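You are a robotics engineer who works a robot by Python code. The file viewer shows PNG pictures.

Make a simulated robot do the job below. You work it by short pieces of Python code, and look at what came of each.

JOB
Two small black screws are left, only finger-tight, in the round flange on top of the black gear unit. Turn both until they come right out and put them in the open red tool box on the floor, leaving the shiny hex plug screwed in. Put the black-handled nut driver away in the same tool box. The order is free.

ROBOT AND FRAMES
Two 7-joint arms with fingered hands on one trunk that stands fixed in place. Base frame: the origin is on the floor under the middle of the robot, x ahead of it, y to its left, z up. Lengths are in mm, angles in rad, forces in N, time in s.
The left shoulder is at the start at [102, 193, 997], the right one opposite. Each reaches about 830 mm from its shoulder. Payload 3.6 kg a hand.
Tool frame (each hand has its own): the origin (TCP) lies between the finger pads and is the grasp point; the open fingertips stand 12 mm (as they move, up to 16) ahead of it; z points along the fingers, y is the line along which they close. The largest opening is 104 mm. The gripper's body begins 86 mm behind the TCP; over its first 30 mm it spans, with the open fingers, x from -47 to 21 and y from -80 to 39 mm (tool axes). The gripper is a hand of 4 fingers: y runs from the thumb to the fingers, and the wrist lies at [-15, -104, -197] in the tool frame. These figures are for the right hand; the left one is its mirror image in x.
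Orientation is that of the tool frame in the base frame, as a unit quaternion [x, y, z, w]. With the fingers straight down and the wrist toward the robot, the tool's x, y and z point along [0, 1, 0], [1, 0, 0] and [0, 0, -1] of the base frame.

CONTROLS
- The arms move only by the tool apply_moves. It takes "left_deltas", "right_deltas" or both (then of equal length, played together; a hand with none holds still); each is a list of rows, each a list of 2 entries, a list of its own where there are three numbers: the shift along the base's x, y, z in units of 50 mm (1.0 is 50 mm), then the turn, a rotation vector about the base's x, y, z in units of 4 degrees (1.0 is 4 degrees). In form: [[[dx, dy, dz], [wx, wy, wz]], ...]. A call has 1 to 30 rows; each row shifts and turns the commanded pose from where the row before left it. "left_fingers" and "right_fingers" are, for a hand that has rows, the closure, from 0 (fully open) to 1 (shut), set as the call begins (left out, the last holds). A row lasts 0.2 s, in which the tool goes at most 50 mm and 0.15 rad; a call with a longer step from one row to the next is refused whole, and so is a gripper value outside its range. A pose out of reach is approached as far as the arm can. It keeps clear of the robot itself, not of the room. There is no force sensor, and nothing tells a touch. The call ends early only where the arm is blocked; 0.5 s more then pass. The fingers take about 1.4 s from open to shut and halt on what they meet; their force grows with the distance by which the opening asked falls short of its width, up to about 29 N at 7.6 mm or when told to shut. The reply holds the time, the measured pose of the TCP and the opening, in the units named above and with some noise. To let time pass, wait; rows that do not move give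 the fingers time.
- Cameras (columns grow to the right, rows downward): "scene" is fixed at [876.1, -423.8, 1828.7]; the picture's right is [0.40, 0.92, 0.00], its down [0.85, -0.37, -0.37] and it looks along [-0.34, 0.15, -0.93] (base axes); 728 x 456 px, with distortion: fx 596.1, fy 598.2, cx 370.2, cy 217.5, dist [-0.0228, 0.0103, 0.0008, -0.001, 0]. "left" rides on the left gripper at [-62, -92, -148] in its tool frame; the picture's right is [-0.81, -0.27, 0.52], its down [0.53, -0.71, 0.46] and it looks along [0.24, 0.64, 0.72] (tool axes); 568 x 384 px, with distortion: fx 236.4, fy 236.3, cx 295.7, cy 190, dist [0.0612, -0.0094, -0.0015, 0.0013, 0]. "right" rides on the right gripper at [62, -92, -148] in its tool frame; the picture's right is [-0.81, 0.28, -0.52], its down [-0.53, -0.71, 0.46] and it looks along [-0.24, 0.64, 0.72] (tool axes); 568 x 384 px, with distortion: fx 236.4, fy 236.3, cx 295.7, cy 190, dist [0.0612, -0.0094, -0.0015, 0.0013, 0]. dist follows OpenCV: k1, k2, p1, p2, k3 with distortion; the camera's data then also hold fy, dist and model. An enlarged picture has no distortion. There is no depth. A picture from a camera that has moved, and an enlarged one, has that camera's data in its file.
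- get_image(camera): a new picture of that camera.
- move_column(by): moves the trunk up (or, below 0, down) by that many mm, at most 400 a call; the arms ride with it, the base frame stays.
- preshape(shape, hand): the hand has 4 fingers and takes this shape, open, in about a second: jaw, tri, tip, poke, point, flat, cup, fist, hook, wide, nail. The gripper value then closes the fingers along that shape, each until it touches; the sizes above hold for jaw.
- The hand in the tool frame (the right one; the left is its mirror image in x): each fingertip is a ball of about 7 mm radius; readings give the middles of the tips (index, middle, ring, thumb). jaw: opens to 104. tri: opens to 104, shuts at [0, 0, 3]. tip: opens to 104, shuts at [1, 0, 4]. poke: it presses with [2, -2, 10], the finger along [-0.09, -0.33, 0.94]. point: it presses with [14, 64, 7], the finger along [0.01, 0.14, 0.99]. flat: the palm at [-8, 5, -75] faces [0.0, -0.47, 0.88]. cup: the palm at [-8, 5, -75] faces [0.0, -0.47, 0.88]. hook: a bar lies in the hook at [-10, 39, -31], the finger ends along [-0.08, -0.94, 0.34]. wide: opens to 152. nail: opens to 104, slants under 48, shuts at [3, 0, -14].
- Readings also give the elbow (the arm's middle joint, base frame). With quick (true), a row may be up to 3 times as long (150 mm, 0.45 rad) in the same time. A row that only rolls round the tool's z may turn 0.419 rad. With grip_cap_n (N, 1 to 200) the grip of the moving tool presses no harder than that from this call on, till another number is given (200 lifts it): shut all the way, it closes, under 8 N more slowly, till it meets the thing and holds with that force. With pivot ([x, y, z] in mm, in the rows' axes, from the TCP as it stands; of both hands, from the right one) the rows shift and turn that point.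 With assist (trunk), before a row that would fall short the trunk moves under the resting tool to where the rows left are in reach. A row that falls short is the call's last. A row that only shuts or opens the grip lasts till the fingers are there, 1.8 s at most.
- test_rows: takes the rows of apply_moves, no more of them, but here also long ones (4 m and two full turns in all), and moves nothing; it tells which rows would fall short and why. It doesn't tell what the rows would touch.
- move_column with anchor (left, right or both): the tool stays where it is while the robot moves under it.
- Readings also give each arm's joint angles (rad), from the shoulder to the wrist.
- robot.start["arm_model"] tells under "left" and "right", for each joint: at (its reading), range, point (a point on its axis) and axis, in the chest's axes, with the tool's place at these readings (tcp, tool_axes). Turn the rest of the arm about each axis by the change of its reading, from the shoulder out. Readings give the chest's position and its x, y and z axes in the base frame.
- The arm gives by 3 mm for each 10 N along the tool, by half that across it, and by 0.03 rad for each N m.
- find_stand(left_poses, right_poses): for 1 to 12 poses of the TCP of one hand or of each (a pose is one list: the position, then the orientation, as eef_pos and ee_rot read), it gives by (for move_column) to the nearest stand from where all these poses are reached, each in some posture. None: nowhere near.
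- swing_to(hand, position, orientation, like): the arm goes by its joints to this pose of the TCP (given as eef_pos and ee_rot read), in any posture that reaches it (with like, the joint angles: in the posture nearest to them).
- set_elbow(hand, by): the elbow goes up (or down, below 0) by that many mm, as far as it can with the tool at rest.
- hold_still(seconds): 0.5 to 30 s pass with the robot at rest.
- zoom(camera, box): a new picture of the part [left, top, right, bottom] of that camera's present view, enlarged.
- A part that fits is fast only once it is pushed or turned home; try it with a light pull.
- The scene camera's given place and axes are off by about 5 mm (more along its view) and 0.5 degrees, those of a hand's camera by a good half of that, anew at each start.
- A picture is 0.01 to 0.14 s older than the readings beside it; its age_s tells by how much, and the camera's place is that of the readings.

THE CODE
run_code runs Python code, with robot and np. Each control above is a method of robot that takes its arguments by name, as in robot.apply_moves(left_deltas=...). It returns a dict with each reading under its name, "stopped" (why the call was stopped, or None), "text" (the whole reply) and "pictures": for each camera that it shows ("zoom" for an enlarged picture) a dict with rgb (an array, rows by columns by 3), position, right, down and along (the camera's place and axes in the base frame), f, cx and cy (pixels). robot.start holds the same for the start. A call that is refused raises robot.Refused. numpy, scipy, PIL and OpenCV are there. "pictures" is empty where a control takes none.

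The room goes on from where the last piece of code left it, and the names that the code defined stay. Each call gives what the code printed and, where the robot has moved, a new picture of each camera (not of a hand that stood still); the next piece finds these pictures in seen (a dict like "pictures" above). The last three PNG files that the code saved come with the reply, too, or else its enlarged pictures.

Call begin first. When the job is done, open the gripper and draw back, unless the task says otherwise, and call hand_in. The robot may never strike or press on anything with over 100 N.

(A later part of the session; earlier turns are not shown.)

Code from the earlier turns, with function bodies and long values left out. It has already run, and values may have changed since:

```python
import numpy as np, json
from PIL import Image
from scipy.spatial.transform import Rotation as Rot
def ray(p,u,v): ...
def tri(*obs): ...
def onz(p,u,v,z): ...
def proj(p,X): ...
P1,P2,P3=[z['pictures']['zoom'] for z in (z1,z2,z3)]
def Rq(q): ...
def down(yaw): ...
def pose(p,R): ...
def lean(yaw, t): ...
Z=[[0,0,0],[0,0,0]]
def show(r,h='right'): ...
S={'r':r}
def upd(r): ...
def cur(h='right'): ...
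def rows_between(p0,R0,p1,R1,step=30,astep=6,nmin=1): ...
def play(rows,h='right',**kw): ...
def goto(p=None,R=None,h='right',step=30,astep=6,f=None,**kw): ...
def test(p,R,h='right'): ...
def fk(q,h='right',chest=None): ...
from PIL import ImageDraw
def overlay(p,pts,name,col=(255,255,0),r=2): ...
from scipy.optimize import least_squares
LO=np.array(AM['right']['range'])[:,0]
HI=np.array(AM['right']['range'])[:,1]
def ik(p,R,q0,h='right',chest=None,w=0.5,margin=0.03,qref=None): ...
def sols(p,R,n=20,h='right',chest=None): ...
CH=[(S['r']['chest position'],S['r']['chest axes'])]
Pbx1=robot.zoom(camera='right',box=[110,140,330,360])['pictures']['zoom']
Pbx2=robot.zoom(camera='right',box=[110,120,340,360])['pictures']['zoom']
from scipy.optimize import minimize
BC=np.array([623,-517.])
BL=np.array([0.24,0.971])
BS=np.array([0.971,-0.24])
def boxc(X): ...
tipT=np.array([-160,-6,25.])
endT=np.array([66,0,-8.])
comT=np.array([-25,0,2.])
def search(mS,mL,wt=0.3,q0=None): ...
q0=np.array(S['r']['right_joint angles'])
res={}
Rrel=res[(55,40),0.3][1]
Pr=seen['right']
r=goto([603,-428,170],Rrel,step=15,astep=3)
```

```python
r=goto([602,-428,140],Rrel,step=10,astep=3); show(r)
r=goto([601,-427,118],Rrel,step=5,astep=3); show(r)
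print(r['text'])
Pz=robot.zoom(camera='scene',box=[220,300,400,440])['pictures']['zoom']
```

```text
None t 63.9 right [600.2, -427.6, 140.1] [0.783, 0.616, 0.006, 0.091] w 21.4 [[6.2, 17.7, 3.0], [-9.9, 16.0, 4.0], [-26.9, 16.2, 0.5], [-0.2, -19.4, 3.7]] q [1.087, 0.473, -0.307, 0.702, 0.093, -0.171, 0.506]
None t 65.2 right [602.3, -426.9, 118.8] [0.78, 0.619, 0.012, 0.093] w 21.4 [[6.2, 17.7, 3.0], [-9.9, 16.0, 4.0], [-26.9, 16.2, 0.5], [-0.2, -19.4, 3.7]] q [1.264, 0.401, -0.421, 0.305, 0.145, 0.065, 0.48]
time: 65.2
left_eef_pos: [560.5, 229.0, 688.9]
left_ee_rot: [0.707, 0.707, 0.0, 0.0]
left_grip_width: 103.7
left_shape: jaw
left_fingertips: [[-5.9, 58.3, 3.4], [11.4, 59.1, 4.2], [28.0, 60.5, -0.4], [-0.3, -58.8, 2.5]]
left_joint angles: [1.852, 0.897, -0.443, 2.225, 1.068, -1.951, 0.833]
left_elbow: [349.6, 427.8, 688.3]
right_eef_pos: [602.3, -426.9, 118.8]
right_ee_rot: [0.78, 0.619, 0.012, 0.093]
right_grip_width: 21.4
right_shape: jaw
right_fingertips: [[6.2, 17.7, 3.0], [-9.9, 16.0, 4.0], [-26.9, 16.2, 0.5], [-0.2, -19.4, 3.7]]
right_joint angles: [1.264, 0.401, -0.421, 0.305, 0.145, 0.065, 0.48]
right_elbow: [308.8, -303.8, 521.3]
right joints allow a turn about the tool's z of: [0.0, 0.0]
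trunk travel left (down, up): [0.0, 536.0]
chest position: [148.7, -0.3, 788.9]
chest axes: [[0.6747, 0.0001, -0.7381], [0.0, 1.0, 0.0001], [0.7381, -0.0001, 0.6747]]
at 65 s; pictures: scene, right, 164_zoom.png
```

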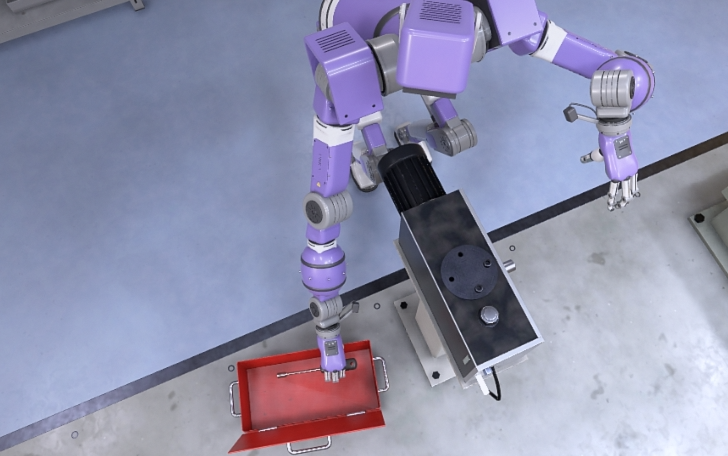

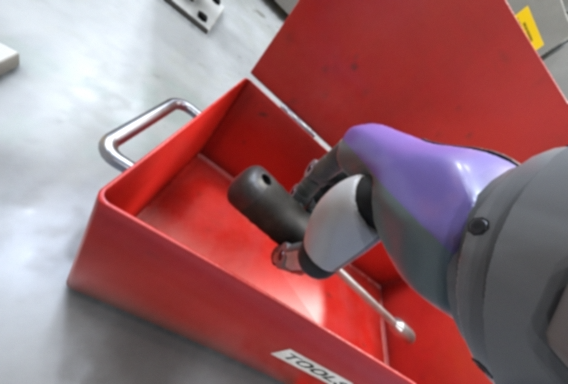

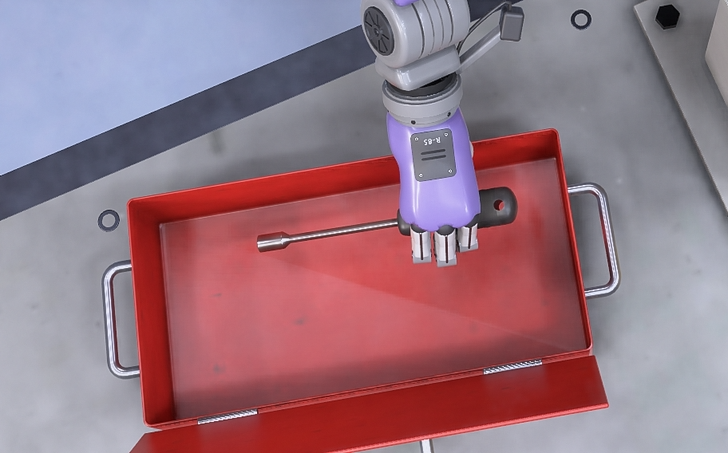

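```python
r=upd(robot.apply_moves(right_deltas=[Z]*3,right_fingers=0.58)); show(r)
r=upd(robot.hold_still(seconds=1.0))
r=goto([600,-428,170],Rrel,step=12); show(r)
r=goto([590,-428,330],Rrel,step=25); show(r)
Pz=robot.zoom(camera='scene',box=[220,300,400,440])['pictures']['zoom']
```

```text
None t 67.0 right [602.4, -427.3, 118.8] [0.779, 0.619, 0.009, 0.094] w 44.4 [[6.2, 28.5, 4.6], [-10.8, 28.1, 4.5], [-26.1, 29.3, -0.2], [-0.5, -29.2, 2.9]] q [1.264, 0.401, -0.414, 0.307, 0.141, 0.061, 0.476]
None t 69.4 right [599.4, -428.5, 170.6] [0.779, 0.619, 0.009, 0.094] w 44.4 [[6.2, 28.5, 4.6], [-10.8, 28.1, 4.5], [-26.1, 29.3, -0.2], [-0.5, -29.2, 2.9]] q [0.988, 0.52, -0.244, 0.939, 0.136, -0.304, 0.463]
None t 71.2 right [589.7, -427.0, 329.3] [0.78, 0.619, 0.006, 0.092] w 44.4 [[6.2, 28.5, 4.6], [-10.8, 28.1, 4.5], [-26.1, 29.3, -0.2], [-0.5, -29.2, 2.9]] q [0.761, 0.794, -0.108, 1.669, 0.297, -0.81, 0.55]
at 71 s; pictures: scene, right, 170_zoom.png
```

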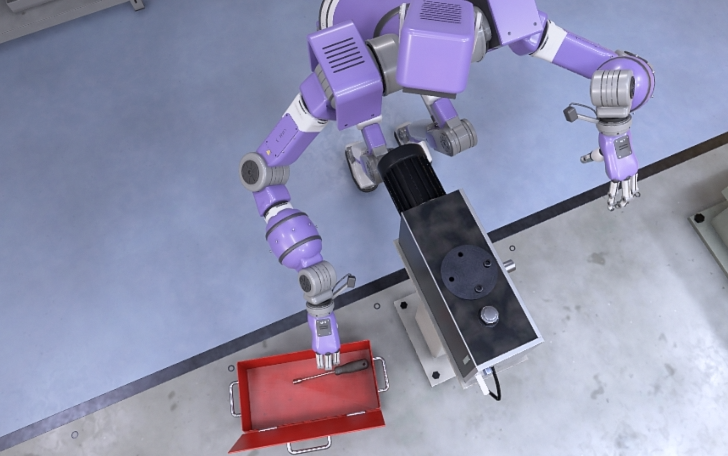

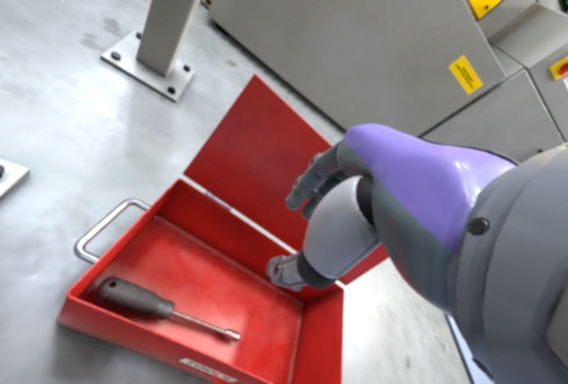

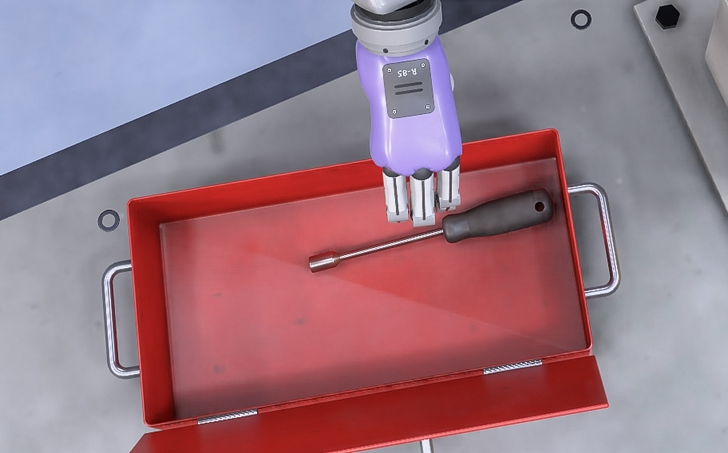

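```python
r=goto([560,-420,520],down(-10),step=30); show(r)
r=upd(robot.move_column(by=225)); show(r); show(r,'left'); print(r['chest position'],r['trunk travel left (down, up)'])
SA=np.array([613.2,-49.6,633.3]);SB=np.array([654.6,-90.8,633.3])
def sweep(P,chest,q0,sgn,yaw0=0):
    q=q0;out=[]
    for k in range(0,40):
        yaw=yaw0+sgn*k*10
        qn,e=ik(P,down(yaw),q,chest=chest,w=1.0,margin=0.1)
        if e>0.7: break
        q=qn;out.append((yaw,q,fk(q,chest=chest)[2][3]))
    return out
for c,C in CH:
    ch=(np.array(c),np.array(C).T)
    for P in (SA,SB):
        q,e=ik(P,down(20),[1.5,0.6,-1.2,2.0,0.3,-1.5,1.3],chest=ch)
        a=sweep(P,ch,q,1,20);b=sweep(P,ch,q,-1,20)
        print(c,P,'yaw',b[-1][0],a[-1][0],b[-1][1],a[-1][1],b[-1][2],a[-1][2])
```

```text
None t 73.0 right [560.6, -420.6, 518.9] [0.767, 0.642, 0.002, 0.0] w 44.4 [[6.2, 28.5, 4.6], [-10.8, 28.1, 4.5], [-26.1, 29.3, -0.2], [-0.5, -29.2, 2.9]] q [0.724, 1.19, 0.194, 2.009, 0.93, -1.23, 0.541]
None t 76.2 right [561.0, -419.0, 743.7] [0.767, 0.642, 0.002, 0.001] w 44.4 [[6.2, 28.5, 4.6], [-10.8, 28.1, 4.5], [-26.1, 29.3, -0.2], [-0.5, -29.2, 2.9]] q [1.016, 1.094, -0.157, 1.794, 0.885, -1.288, 0.459]
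None t 76.2 left [560.0, 229.9, 912.9] [0.707, 0.707, -0.001, 0.0] w 103.7 [[-5.9, 58.3, 3.4], [11.4, 59.1, 4.2], [28.0, 60.5, -0.4], [-0.3, -58.8, 2.5]] q [1.733, 0.747, -0.456, 1.99, 0.911, -1.941, 0.658]
[86.6, -0.0, 1007.6] [-225.0, 311.0]
[85.6, 0.1, 1010.5] [613.2 -49.6 633.3] yaw -100 120 [ 1.86 -0.2  -1.33  0.5   0.7  -1.89  2.41] [ 1.91 -0.01 -1.15  0.2   1.71 -1.57 -1.97] [ 383.21 -103.17  894.3 ] [ 400.78 -162.91  910.53]
[85.6, 0.1, 1010.5] [654.6 -90.8 633.3] yaw -90 90 [ 1.82 -0.2  -0.93  0.38  0.2  -1.75  2.07] [ 1.81  0.24 -1.03  0.57  1.64 -1.31 -1.45] [ 383.28 -106.18  891.96] [ 388.98 -242.4   884.19]
[110.1, -0.5, 925.3] [613.2 -49.6 633.3] yaw -130 150 [ 2.32 -0.23 -2.27  0.46  2.04 -1.91  2.86] [ 2.12 -0.01 -1.25  0.35  1.71 -1.91 -2.2 ] [423.39 -99.28 895.11] [ 432.51 -161.32  861.32]
[110.1, -0.5, 925.3] [654.6 -90.8 633.3] yaw -110 120 [ 2.25 -0.11 -1.86  0.54  1.42 -1.91  2.53] [ 2.09  0.12 -1.03  0.36  1.63 -1.74 -1.86] [ 430.84 -132.09  882.45] [ 433.11 -205.01  856.59]
[136.2, 0.2, 842.9] [613.2 -49.6 633.3] yaw -120 180 [ 2.74 -0.12 -2.32  0.98  2.2  -1.83  2.9 ] [ 2.61 -0.07 -2.37  0.62  2.69 -1.91 -2.63] [ 445.21 -134.72  916.19] [ 456.86 -151.61  876.98]
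[136.2, 0.2, 842.9] [654.6 -90.8 633.3] yaw -120 140 [ 2.63 -0.08 -2.27  0.76  2.03 -1.91  2.73] [ 2.36  0.16 -1.48  0.5   2.06 -1.91 -2.  ] [ 454.4  -145.72  886.27] [ 462.62 -213.59  825.32]
[148.7, 1.2, 788.1] [613.2 -49.6 633.3] yaw -110 170 [ 2.85 -0.02 -2.15  1.15  2.07 -1.91  2.85] [ 2.7   0.08 -2.11  0.79  2.6  -1.91 -2.33] [ 449.71 -159.65  893.94] [ 465.7  -192.27  851.43]
[148.7, 1.2, 788.1] [654.6 -90.8 633.3] yaw -120 140 [ 2.82 -0.09 -2.39  0.85  2.22 -1.91  2.71] [ 2.5   0.24 -1.58  0.66  2.23 -1.91 -1.89] [ 452.86 -145.11  881.  ] [ 470.64 -237.46  804.26]
at 76 s; pictures: scene, right, left
```

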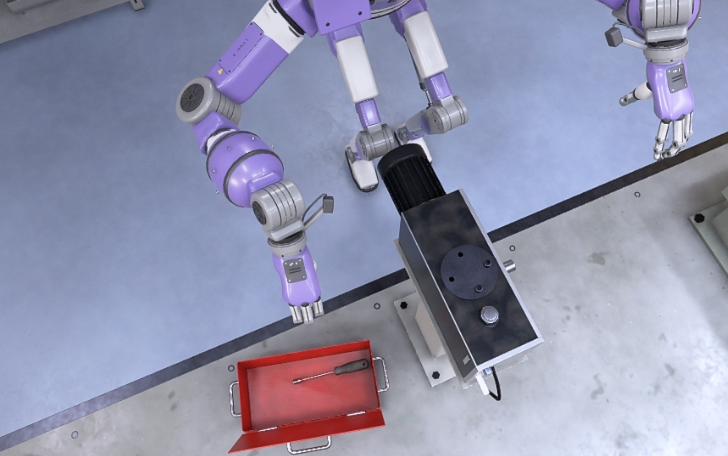

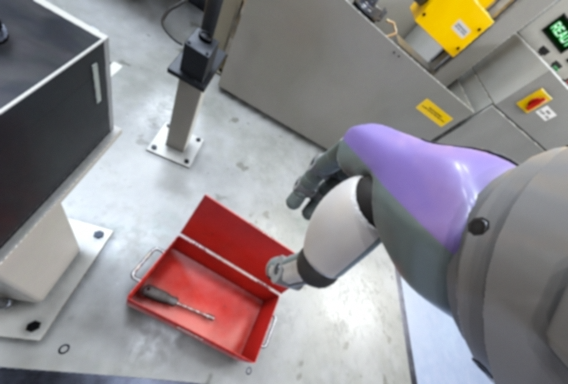

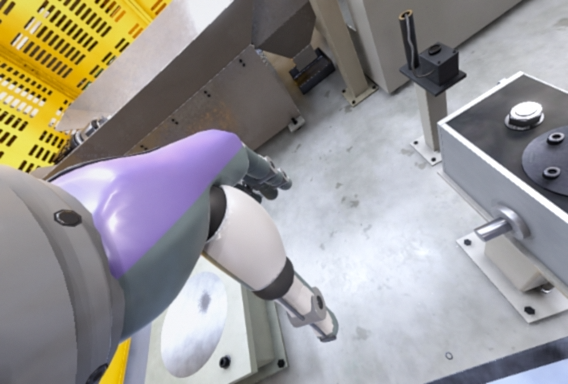

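```python
r=upd(robot.move_column(by=-70)); show(r); print(r['chest position'])
camL=np.array([-62,-92,-148.])
RL=lean(-55,12)
pL=np.array([590,235,735.])-RL.apply(camL); print(pL)
aL=RL.apply([0.24,0.64,0.72]);rL=RL.apply([-0.81,-0.27,0.52]);dL=RL.apply([0.53,-0.71,0.46])
pc=dict(position=np.array([590,235,735.]),right=rL,down=dL,along=aL,f=236.4,cx=295.7,cy=190)
print(proj(pc,SA),proj(pc,SB),proj(pc,SA+[0,0,60]))
print(test(pL,RL,'left'))
q,e=ik(pL,RL,S['r']['left_joint angles'],'left');print(q,e,np.array(fk(q,'left')[2])[3:])
```

```text
None t 77.7 right [560.8, -419.9, 675.7] [0.767, 0.642, 0.002, 0.002] w 44.4 [[6.2, 28.5, 4.6], [-10.8, 28.1, 4.5], [-26.1, 29.3, -0.2], [-0.5, -29.2, 2.9]] q [0.96, 1.108, -0.035, 1.869, 0.892, -1.304, 0.466]
[107.2, -0.5, 936.2]
[710.05 171.64 609.36]
[445.3  10.2] [402.77  16.36] [429.31 -70.96]
every row is in reach
left fingertips at the last pose, as now bent (base frame): [[739.0, 120.0, 618.0], [753.0, 129.0, 617.0], [767.0, 139.0, 621.0], [678.0, 218.0, 594.0]]
[ 1.56  0.43 -0.4   1.06  1.25 -1.2  -0.91] 0.007272209915396905 [[352.9  312.28 748.2 ]
 [449.27 318.27 742.51]
 [640.19 297.46 780.61]
 [664.03 263.48 744.46]]
at 78 s; pictures: scene, right, left
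```

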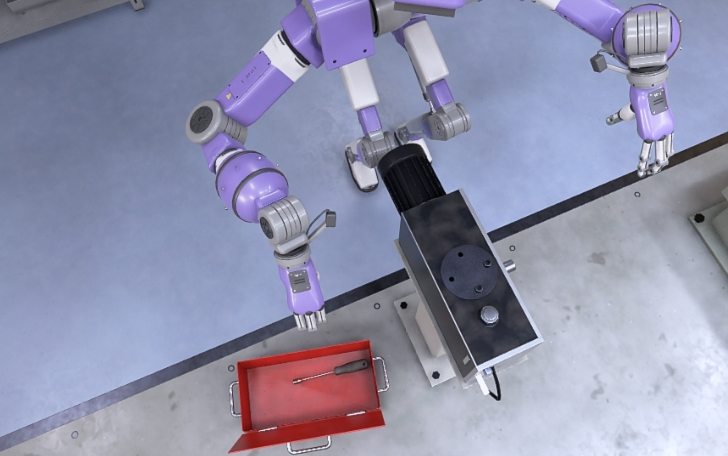

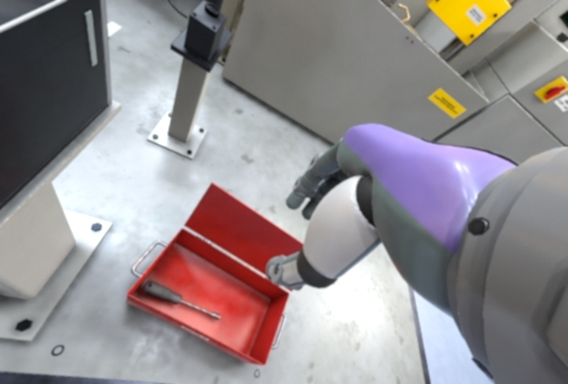

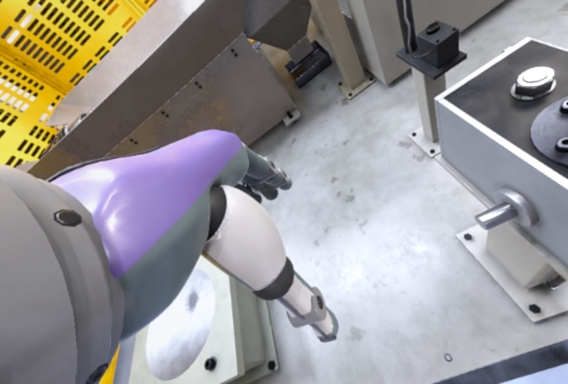

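```python
RL=lean(-55,28);cL=np.array([560,250,730.])
pL=cL-RL.apply(camL); print(pL)
aL=RL.apply([0.24,0.64,0.72]);rL=RL.apply([-0.81,-0.27,0.52]);dL=RL.apply([0.53,-0.71,0.46])
pc=dict(position=cL,right=rL,down=dL,along=aL,f=236.4,cx=295.7,cy=190)
print(proj(pc,SA),proj(pc,SB),proj(pc,SA+[0,0,60]))
t=test(pL,RL,'left');print(t)
if t.startswith('every'):
    r=goto(pL,RL,'left',step=20,astep=4); show(r,'left'); print(r['left_elbow'])
r=upd(robot.preshape(shape='tri',hand='right'))
r=goto([560,-330,760],down(0),step=30,f=0.62); show(r)
r=goto(SA+[0,0,60],down(0),step=25); show(r)
print(r['text'])
```

```text
[697.23 162.1  642.52]
[448.5   86.46] [415.08  90.83] [425.81  31.97]
every row is in reach
left fingertips at the last pose, as now bent (base frame): [[723.0, 115.0, 666.0], [738.0, 123.0, 665.0], [751.0, 134.0, 669.0], [668.0, 203.0, 612.0]]
None t 81.5 left [698.6, 162.6, 643.3] [0.925, 0.292, 0.074, 0.231] w 103.7 [[-5.9, 58.3, 3.4], [11.4, 59.1, 4.2], [28.0, 60.5, -0.4], [-0.3, -58.8, 2.5]] q [1.431, 0.546, -0.393, 1.241, 1.562, -1.021, -0.99]
[317.3, 345.2, 732.1]
None t 84.0 right [560.5, -328.4, 760.9] [0.708, 0.706, -0.003, 0.0] w 37.4 [[8.0, 23.3, 4.5], [-8.7, 25.2, 3.4], [-25.0, -6.8, -55.7], [-0.2, -24.3, 2.7]] q [1.354, 1.033, -0.216, 2.021, 0.981, -1.611, 0.492]
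None t 86.9 right [614.7, -50.3, 693.5] [0.709, 0.705, -0.001, -0.001] w 39.2 [[8.5, 27.3, 3.6], [-8.4, 27.1, 4.0], [-25.0, -7.1, -55.0], [-0.6, -27.6, 2.9]] q [1.632, 0.337, -0.803, 1.847, 0.422, -1.768, 0.864]
time: 86.9
left_eef_pos: [698.5, 162.4, 643.8]
left_ee_rot: [0.925, 0.292, 0.075, 0.23]
left_grip_width: 103.7
left_shape: jaw
left_fingertips: [[-5.9, 58.3, 3.4], [11.4, 59.1, 4.2], [28.0, 60.5, -0.4], [-0.3, -58.8, 2.5]]
left_joint angles: [1.431, 0.548, -0.393, 1.246, 1.559, -1.021, -0.984]
left_elbow: [316.9, 344.6, 731.1]
right_eef_pos: [614.7, -50.3, 693.5]
right_ee_rot: [0.709, 0.705, -0.001, -0.001]
right_grip_width: 39.2
right_shape: tri
right_fingertips: [[8.5, 27.3, 3.6], [-8.4, 27.1, 4.0], [-25.0, -7.1, -55.0], [-0.6, -27.6, 2.9]]
right_joint angles: [1.632, 0.337, -0.803, 1.847, 0.422, -1.768, 0.864]
right_elbow: [369.2, -277.4, 748.1]
right joints allow a turn about the tool's z of: [2.269, -2.618]
trunk travel left (down, up): [-155.0, 381.0]
chest position: [107.6, 0.3, 935.3]
chest axes: [[0.7422, 0.0001, -0.6702], [0.0, 1.0, 0.0001], [0.6702, -0.0001, 0.7422]]
at 87 s; pictures: scene, right, left
```

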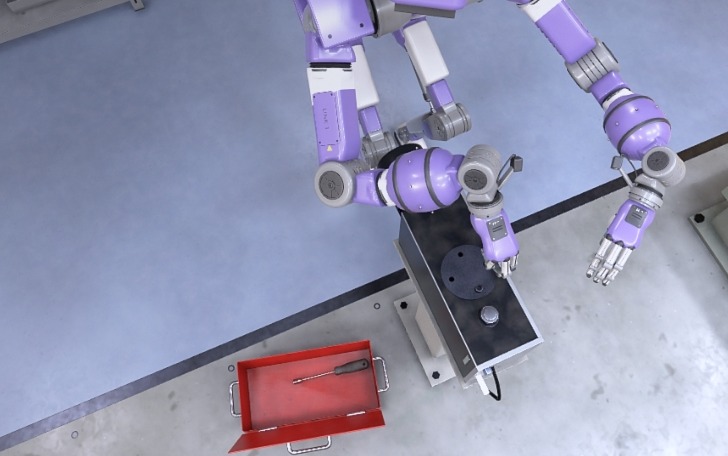

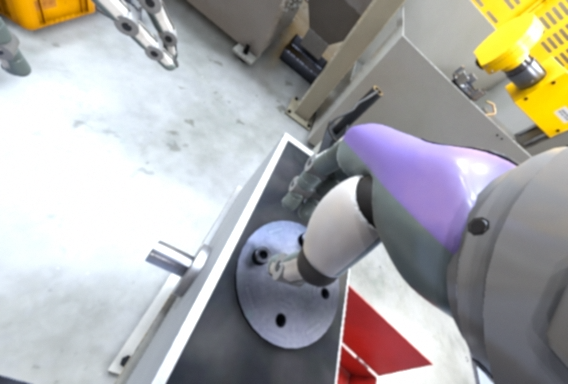

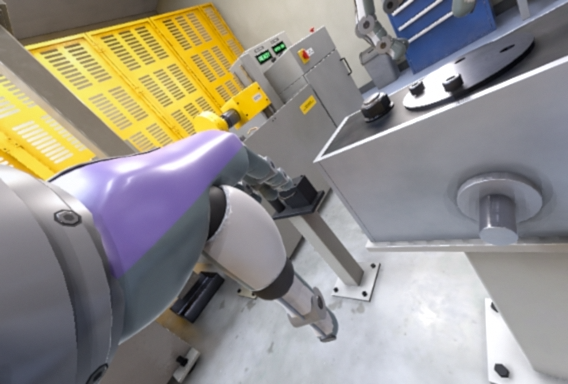

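```python
FC=np.array([613.5,-91,622.])
CAL=[]
def zoom_at(cam,X,half=45,aspect=1.48):
    pic=robot.get_image(camera=cam)['pictures'][cam]
    u,v=proj(pic,X);W,H=pic['rgb'].shape[1],pic['rgb'].shape[0]
    hw,hh=half*aspect,half
    u=np.clip(u,hw,W-hw);v=np.clip(v,hh,H-hh)
    return robot.zoom(camera=cam,box=[int(u-hw),int(v-hh),int(u+hw),int(v+hh)])['pictures']['zoom']
for yaw in (0,-35,-70,40,80):
    R=down(yaw);p=FC-R.apply([75,30,0])+[0,0,70]
    t=test(p,R)
    if not t.startswith('every'): print(yaw,t);continue
    r=goto(p,R,step=20,astep=6);r=upd(robot.hold_still(seconds=0.6));show(r);print(r['right_elbow'])
    P=zoom_at('right',FC,62)
    CAL.append((r,P))
ims=[c[1]['rgb'] for c in CAL]
print([i.shape for i in ims])
def grid(ims,n,name):
    h=max(i.shape[0] for i in ims);w=max(i.shape[1] for i in ims)
    G=np.zeros((h*((len(ims)+n-1)//n),w*n,3),np.uint8)
    for k,i in enumerate(ims): G[h*(k//n):h*(k//n)+i.shape[0],w*(k%n):w*(k%n)+i.shape[1]]=i
    Image.fromarray(G).save(name)
grid(ims,2,'cal.png')
```

```text
None t 89.1 right [581.2, -166.3, 692.0] [0.705, 0.709, 0.002, 0.001] w 39.2 [[8.5, 27.3, 3.6], [-8.4, 27.1, 4.0], [-25.0, -7.1, -55.0], [-0.6, -27.6, 2.9]] q [1.466, 0.667, -0.611, 2.07, 0.595, -1.691, 0.771]
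[311.4, -373.8, 751.4]
None t 91.3 right [548.1, -135.0, 691.6] [0.886, 0.463, 0.001, -0.002] w 39.2 [[8.5, 27.3, 3.6], [-8.4, 27.1, 4.0], [-25.0, -7.1, -55.0], [-0.6, -27.6, 2.9]] q [1.904, 0.648, -1.22, 2.105, 0.689, -2.009, 1.758]
[370.9, -358.7, 828.3]
None t 93.6 right [530.8, -88.8, 691.2] [0.985, 0.172, -0.002, 0.001] w 39.2 [[8.5, 27.3, 3.6], [-8.4, 27.1, 4.0], [-25.0, -7.1, -55.0], [-0.6, -27.6, 2.9]] q [2.337, 0.361, -1.717, 1.829, 1.274, -2.014, 2.644]
[425.6, -276.4, 928.7]
None t 98.4 right [641.0, -168.5, 693.7] [0.424, 0.906, 0.006, -0.002] w 39.2 [[8.5, 27.3, 3.6], [-8.4, 27.1, 4.0], [-25.0, -7.1, -55.0], [-0.6, -27.6, 2.9]] q [2.457, 0.873, -1.911, 1.627, 1.642, -0.695, 0.045]
[341.2, -412.6, 950.9]
None t 100.8 right [680.6, -133.5, 691.4] [0.084, 0.996, -0.004, 0.004] w 39.2 [[8.5, 27.3, 3.6], [-8.4, 27.1, 4.0], [-25.0, -7.1, -55.0], [-0.6, -27.6, 2.9]] q [2.271, 0.541, -1.628, 0.965, 2.154, -1.162, -1.122]
[406.1, -328.9, 910.4]
[(383, 568, 3), (383, 568, 3), (383, 568, 3), (383, 568, 3), (383, 568, 3)]
at 101 s; pictures: scene, right, cal.png
```

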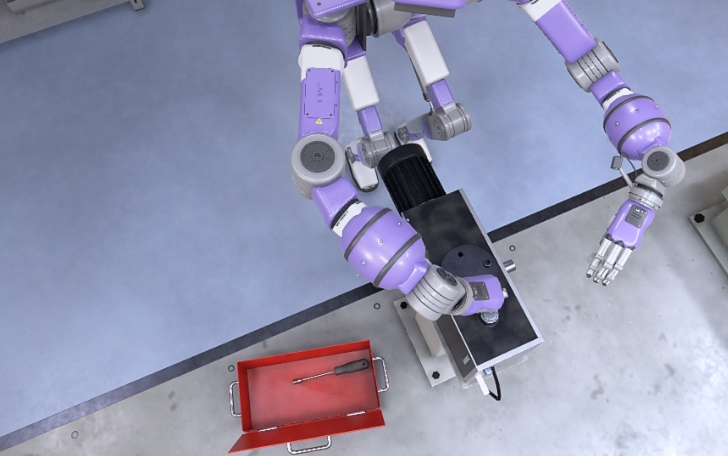

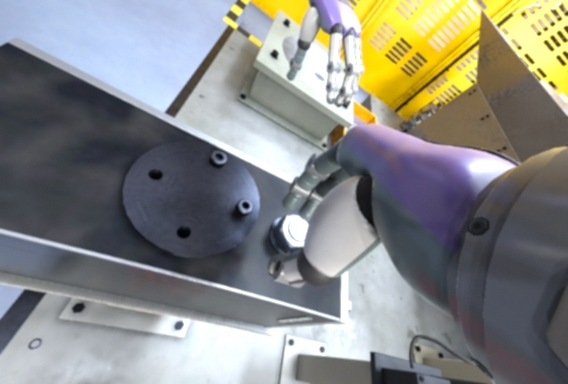

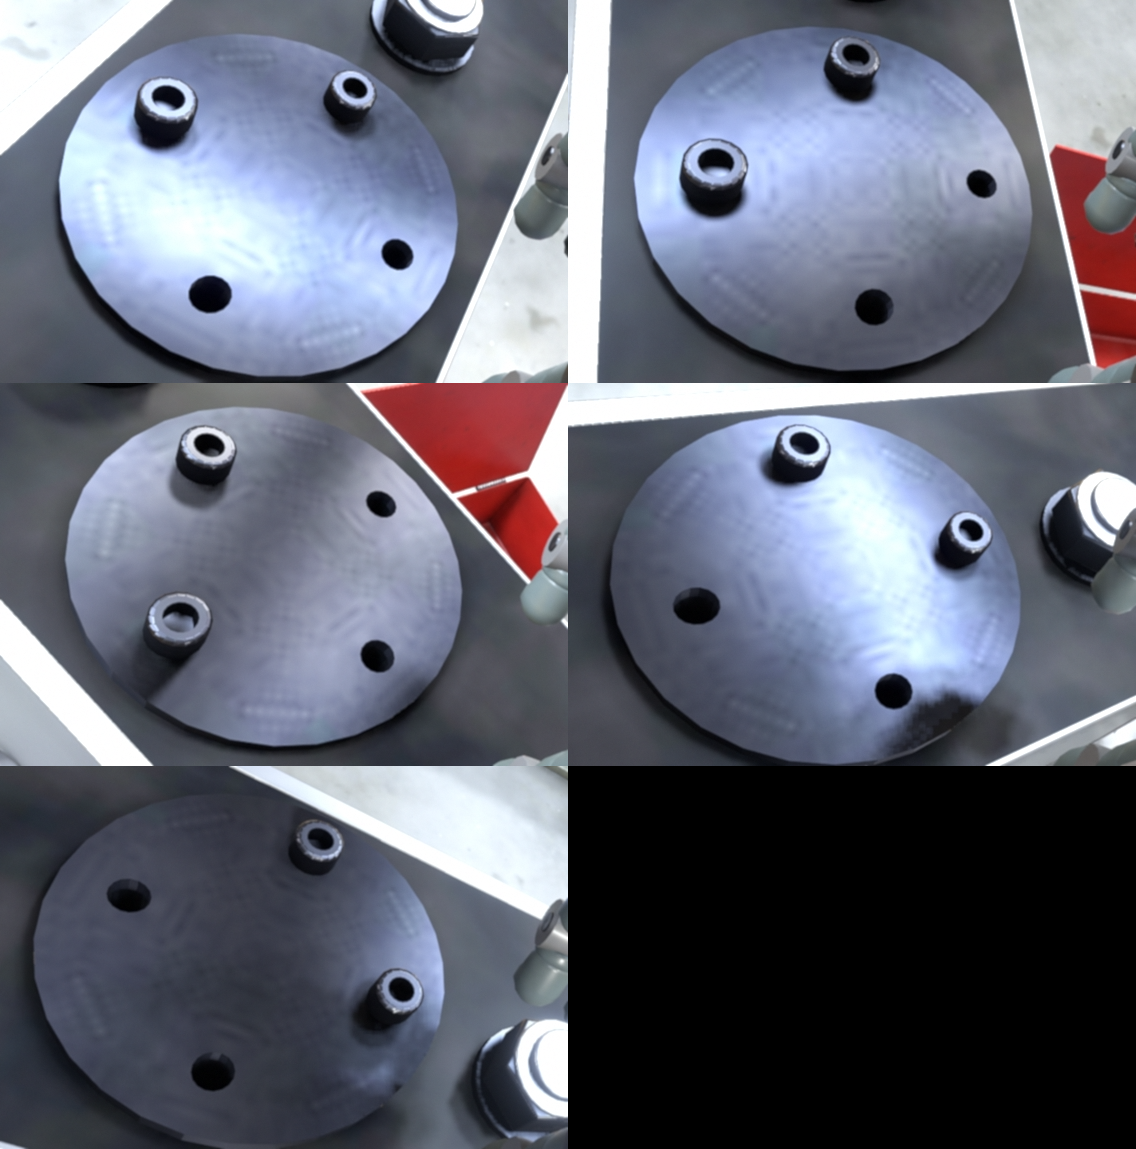

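```python
picks=[[(167,97),(351,87),(210,294),(397,254)],[(147,161),(285,55),(306,306),(413,184)],[(180,233),(208,62),(377,273),(381,121)],[(234,61),(399,148),(128,223),(325,308)],[(319,73),(401,223),(129,129),(213,305)]]
def corr(P,x):
    B=np.array([P['right'],P['down'],P['along']]).T
    Q=dict(P);Q['position']=np.array(P['position'])+B@x[:3]
    B2=B@Rot.from_rotvec(x[3:6]).as_matrix();Q['right'],Q['down'],Q['along']=B2.T
    return Q
obs=[(CAL[i][1],j,picks[i][j]) for i in range(5) for j in range(4)]
obs+=[(P3,0,(214,131)),(P3,1,(321,132)),(P3,2,(229,216)),(P3,3,(337,211))]
X0=np.array([SA,SB,[572.5,-90.7,622],[614,-132.5,622]])
def res(x):
    X=x[6:].reshape(4,3);e=[]
    for P,j,uv in obs: e+=list((proj(corr(P,x),X[j])-uv)/1.5)
    return np.r_[e,x[:3]/2.0,x[3:6]/0.005]
s=least_squares(res,np.r_[np.zeros(6),X0.ravel()],x_scale=np.r_[1,1,1,.003,.003,.003,np.ones(12)])
XC=s.x[:6];print(XC[:3],np.degrees(XC[3:]));X=s.x[6:].reshape(4,3);print(X);print(res(s.x)[:-6].reshape(-1,8)*1.5)
print('sd',np.sqrt(np.diag(np.linalg.inv(s.jac.T@s.jac)))[6:].reshape(4,3))
print('centre',(X[0]+X[3])/2,(X[1]+X[2])/2)
P=corr(CAL[2][1],XC)
print('head dia',np.linalg.norm(onz(P,146,233,X[0,2]-1)-onz(P,213,236,X[0,2]-1)),'hole dia',np.linalg.norm(onz(P,361,272,X[2,2])-onz(P,394,274,X[2,2])))
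PL0=zoom_at('left',(SA+SB)/2,32)
```

```text
[ 1.65  3.28 -0.96] [0.03 0.09 0.07]
[[ 611.53  -53.72  636.47]
 [ 652.77  -94.37  635.88]
 [ 570.54  -94.95  625.72]
 [ 611.76 -136.05  625.53]]
[[ 1.32  0.65  1.94  1.11  0.29 -0.73 -0.01 -0.03]
 [-2.4   2.41 -1.32  1.61 -2.4   1.96 -1.6   0.74]
 [ 1.23 -0.75 -0.36  0.09  1.14 -2.12  0.15 -1.57]
 [ 1.7  -0.76  2.86 -1.59  0.47  0.14  0.77  0.27]
 [ 0.42 -0.4  -1.28 -0.7  -0.7   0.28 -1.14 -0.05]
 [ 0.33 -0.47 -0.8   0.54  0.22 -0.44 -0.45 -0.66]]
sd [[0.29 0.43 2.95]
 [0.49 0.3  2.94]
 [0.47 0.28 2.98]
 [0.32 0.5  2.98]]
centre [611.64 -94.89 631.  ] [611.66 -94.66 630.8 ]
head dia 16.17115717227377 hole dia 10.802056457850568
at 101 s; pictures: 211_zoom.png
```

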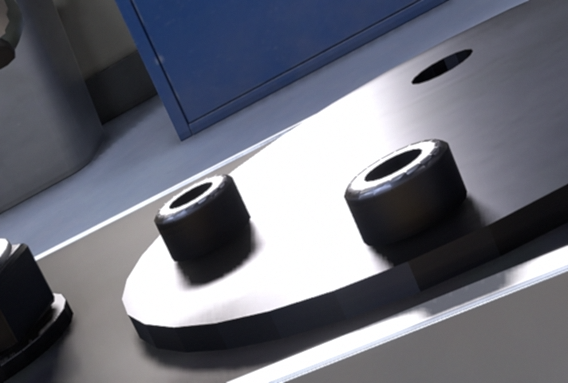

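```python
SA=np.array([611.5,-53.7,635.]);SB=np.array([652.8,-94.5,635.])
r=goto(SA+[0,0,55],down(0),step=20,astep=6,f=0.72); show(r)
r=goto(SA+[-1.3,0,15],down(0),step=8); r=upd(robot.hold_still(seconds=0.6)); show(r); print(r['right_elbow'])
PL1=zoom_at('left',SA+[0,0,8],32)
PR1=zoom_at('right',SA+[0,0,0],40)
```

```text
None t 104.4 right [613.6, -54.1, 690.2] [0.707, 0.707, 0.004, -0.001] w 28.7 [[9.3, 22.7, 4.3], [-8.2, 20.8, 4.6], [-25.0, -7.1, -55.0], [0.4, -21.9, 3.4]] q [2.604, 0.49, -2.061, 1.859, 1.026, -1.072, 1.593]
None t 106.6 right [609.3, -54.1, 650.0] [0.707, 0.707, -0.001, 0.0] w 28.7 [[9.3, 22.7, 4.3], [-8.2, 20.8, 4.6], [-25.0, -7.1, -55.0], [0.4, -21.9, 3.4]] q [2.517, 0.473, -2.079, 1.845, 0.927, -1.066, 1.648]
[409.1, -312.4, 967.1]
at 107 s; pictures: scene, right, 216_zoom.png, 218_zoom.png
```

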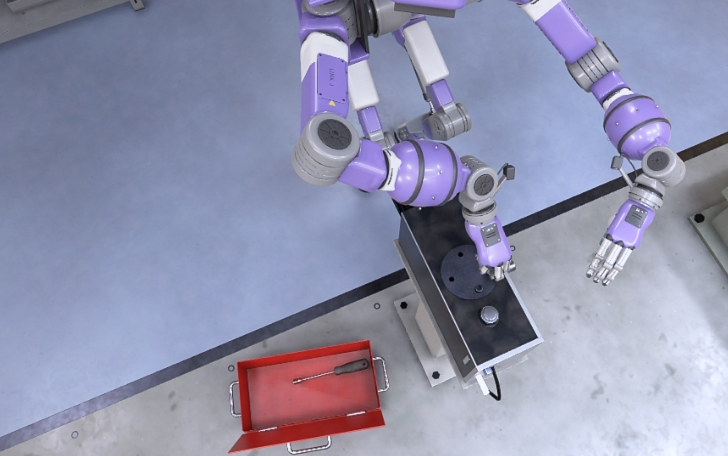

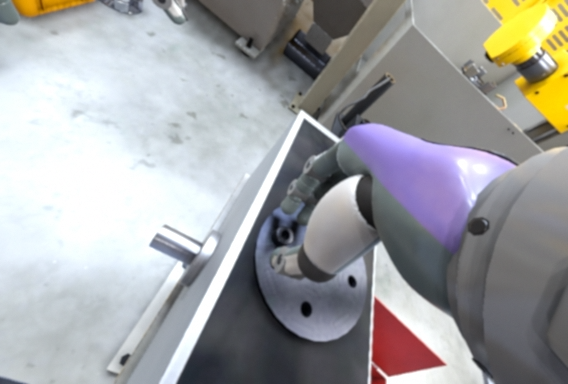

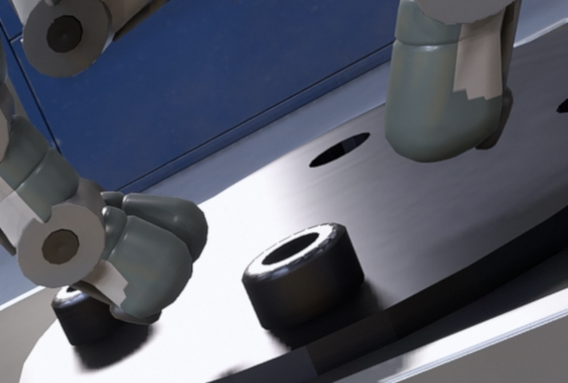

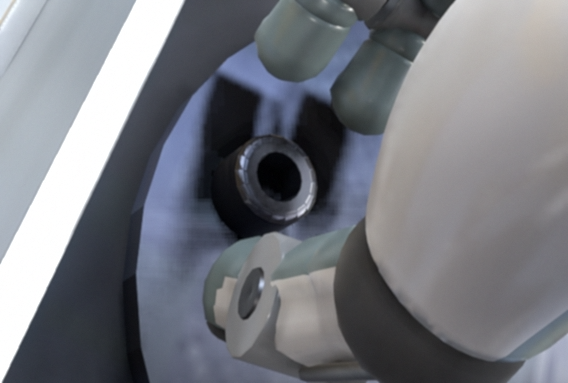

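```python
def tips(r=None):
    r=r or S['r'];p=np.array(r['right_eef_pos']);R=Rot.from_quat(r['right_ee_rot'])
    return p+R.apply(np.array(r['right_fingertips']))
def draw(P,balls=(),circles=(),scale=2):
    im=Image.fromarray(P['rgb']).resize((P['rgb'].shape[1]*scale,P['rgb'].shape[0]*scale),Image.LANCZOS);d=ImageDraw.Draw(im)
    for X in balls:
        u,v=(proj(P,X)+0.5)*scale;rr=7*P['f']/((X-P['position'])@P['along'])*scale
        d.ellipse([u-rr,v-rr,u+rr,v+rr],outline=(255,255,0))
    for c,rad in circles:
        pts=[tuple((proj(P,np.array(c)+[rad*np.cos(a),rad*np.sin(a),0])+0.5)*scale) for a in np.linspace(0,2*np.pi,40)]
        d.line(pts,fill=(255,0,0))
    return np.array(im)
T=tips()[[0,1,3]];print(T)
cs=[([611.5,-53.7,636.2],8),([611.5,-53.7,626],8)]
grid([draw(corr(PR1,XC),T,cs),draw(PL1,T,cs)],1,'o.png')
```

```text
[[631.99 -44.81 645.65]
 [630.09 -62.31 645.38]
 [587.4  -53.7  646.63]]
at 107 s; pictures: o.png
```

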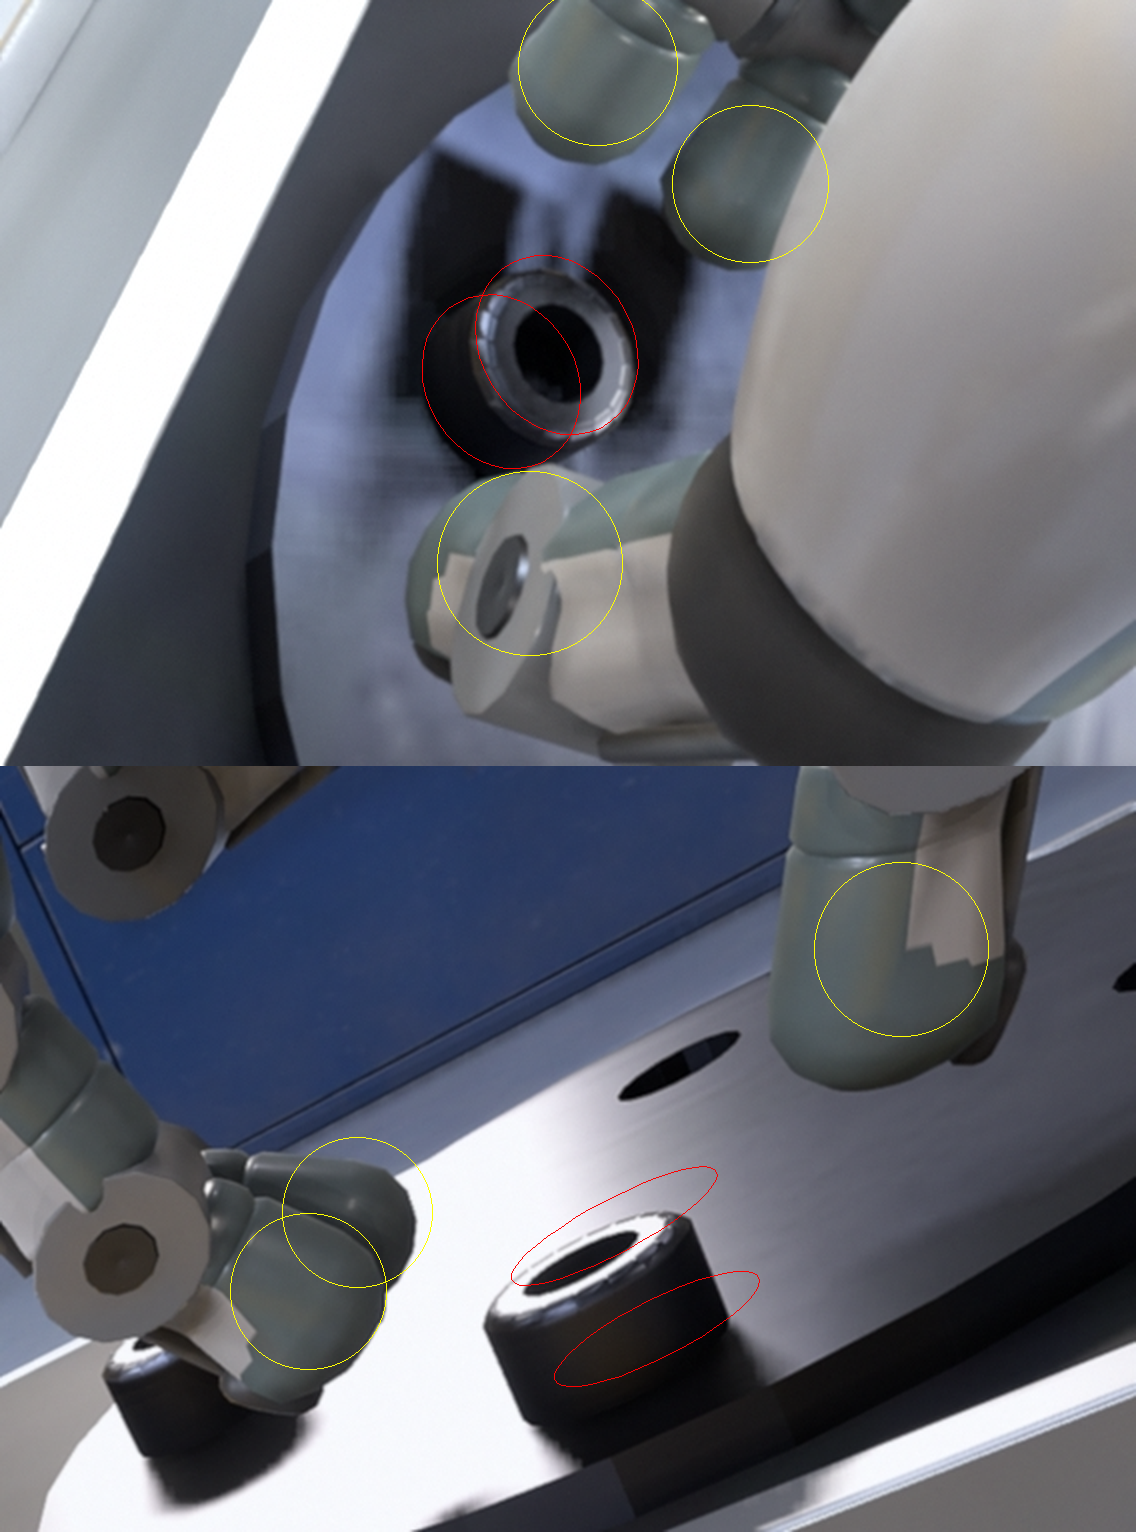

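```python
def mv(d=(0,0,0),w=(0,0,0),n=1,**kw):
    return play([[list(map(float,np.array(d)/n/50)),list(map(float,np.array(w)/n/4))]]*n,**kw)
ims=[]
r=mv((1,0.3,-7),n=3);r=upd(robot.hold_still(seconds=0.5));show(r)
zc=643
for k in range(4):
    r=mv((0,0,-1.6),n=2);zc-=1.6;r=upd(robot.hold_still(seconds=0.5));print(round(zc,1),r['right_eef_pos'],r['right_fingertips'])
    ims.append(zoom_at('left',SA+[0,0,0],32)['rgb'])
    if r['right_eef_pos'][2]>zc+1.8: break
grid(ims,2,'o.png')
```

```text
None t 108.1 right [609.9, -53.2, 643.5] [0.707, 0.707, -0.001, 0.0] w 28.7 [[9.3, 22.7, 4.3], [-8.2, 20.8, 4.6], [-25.0, -7.1, -55.0], [0.4, -21.9, 3.4]] q [2.499, 0.471, -2.082, 1.836, 0.909, -1.061, 1.653]
641.4 [608.1, -52.9, 642.1] [[9.3, 22.7, 4.3], [-8.2, 20.8, 4.6], [-25.0, -7.1, -55.0], [0.4, -21.9, 3.4]]
639.8 [610.5, -53.8, 640.0] [[9.3, 22.7, 4.3], [-8.2, 20.8, 4.6], [-25.0, -7.1, -55.0], [0.4, -21.9, 3.4]]
638.2 [609.7, -52.0, 638.6] [[9.3, 22.7, 4.3], [-8.2, 20.8, 4.6], [-25.0, -7.1, -55.0], [0.4, -21.9, 3.4]]
636.6 [610.6, -51.7, 638.3] [[9.3, 22.7, 4.3], [-9.0, 22.1, 3.1], [-25.0, -7.1, -55.0], [-0.1, -22.4, 2.8]]
at 113 s; pictures: scene, right, o.png
```

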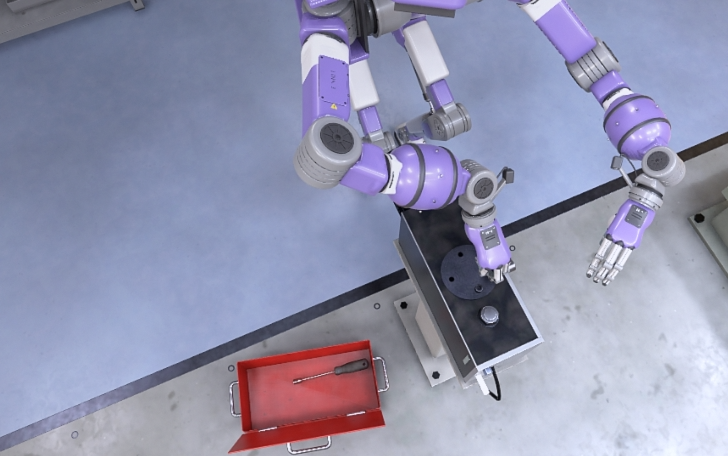

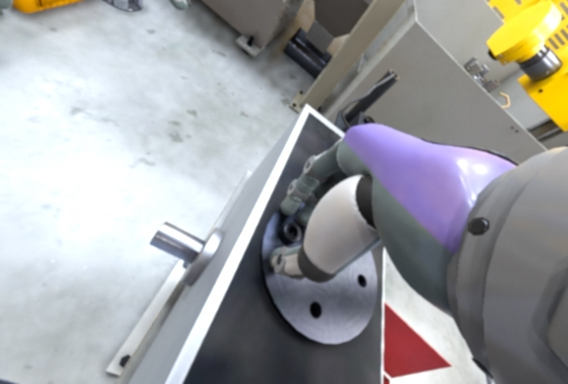

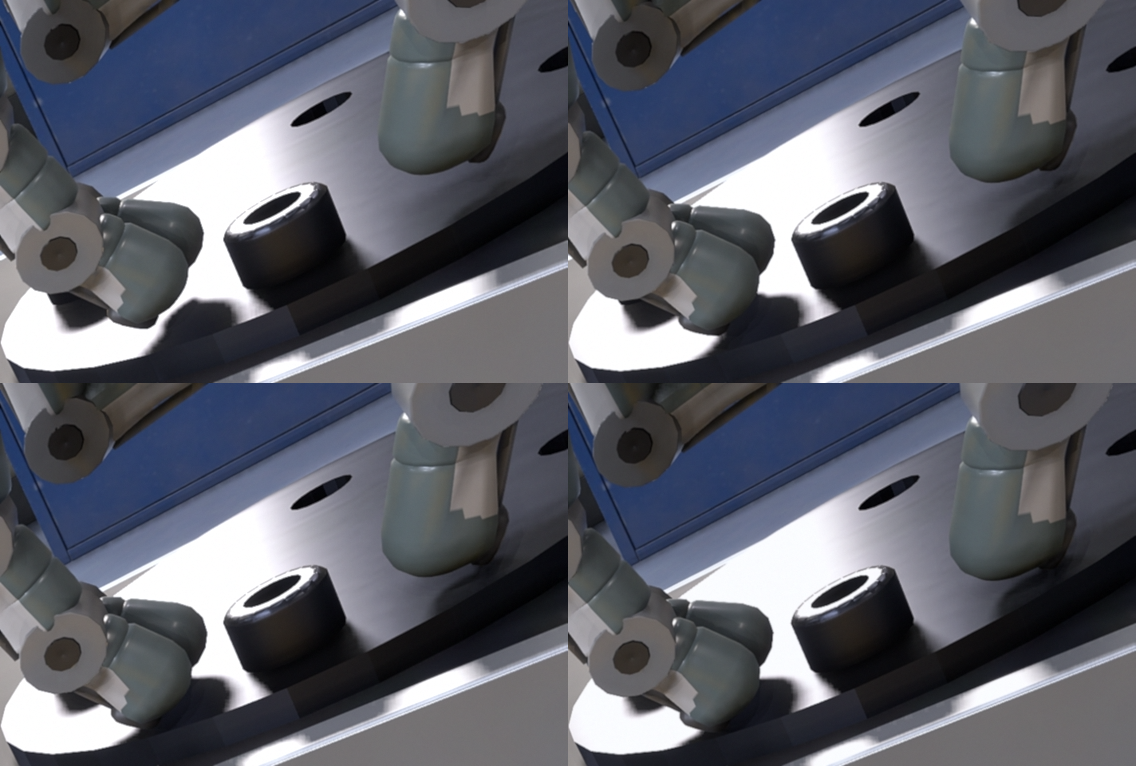

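```python
r=mv((0.3,-0.8,1.8),n=2);r=upd(robot.hold_still(seconds=0.5));show(r)
CMD=dict(p=np.array([610.2,-53.7,638.8]),yaw=0.0)
Pq0=zoom_at('right',SA,32)
r=mv(n=5,right_fingers=1.0,grip_cap_n=10);r=upd(robot.hold_still(seconds=0.5));show(r)
Pq1=zoom_at('right',SA,32);Pq2=zoom_at('left',SA,32)
grid([Pq0['rgb'],Pq1['rgb'],Pq2['rgb']],2,'o.png')
```

```text
None t 114.1 right [611.1, -52.7, 639.4] [0.707, 0.707, -0.001, 0.0] w 30.1 [[9.3, 22.7, 4.3], [-9.2, 21.3, 3.7], [-25.0, -7.1, -55.0], [-0.3, -22.9, 3.0]] q [2.487, 0.469, -2.082, 1.829, 0.899, -1.058, 1.655]
None t 116.6 right [610.7, -52.5, 639.1] [0.707, 0.707, 0.0, 0.001] w 11.4 [[8.2, 11.5, 3.8], [-8.4, 11.7, 4.1], [-24.5, -4.9, -64.3], [1.7, -12.5, 2.7]] q [2.487, 0.469, -2.082, 1.831, 0.897, -1.058, 1.656]
at 117 s; pictures: scene, right, o.png
```

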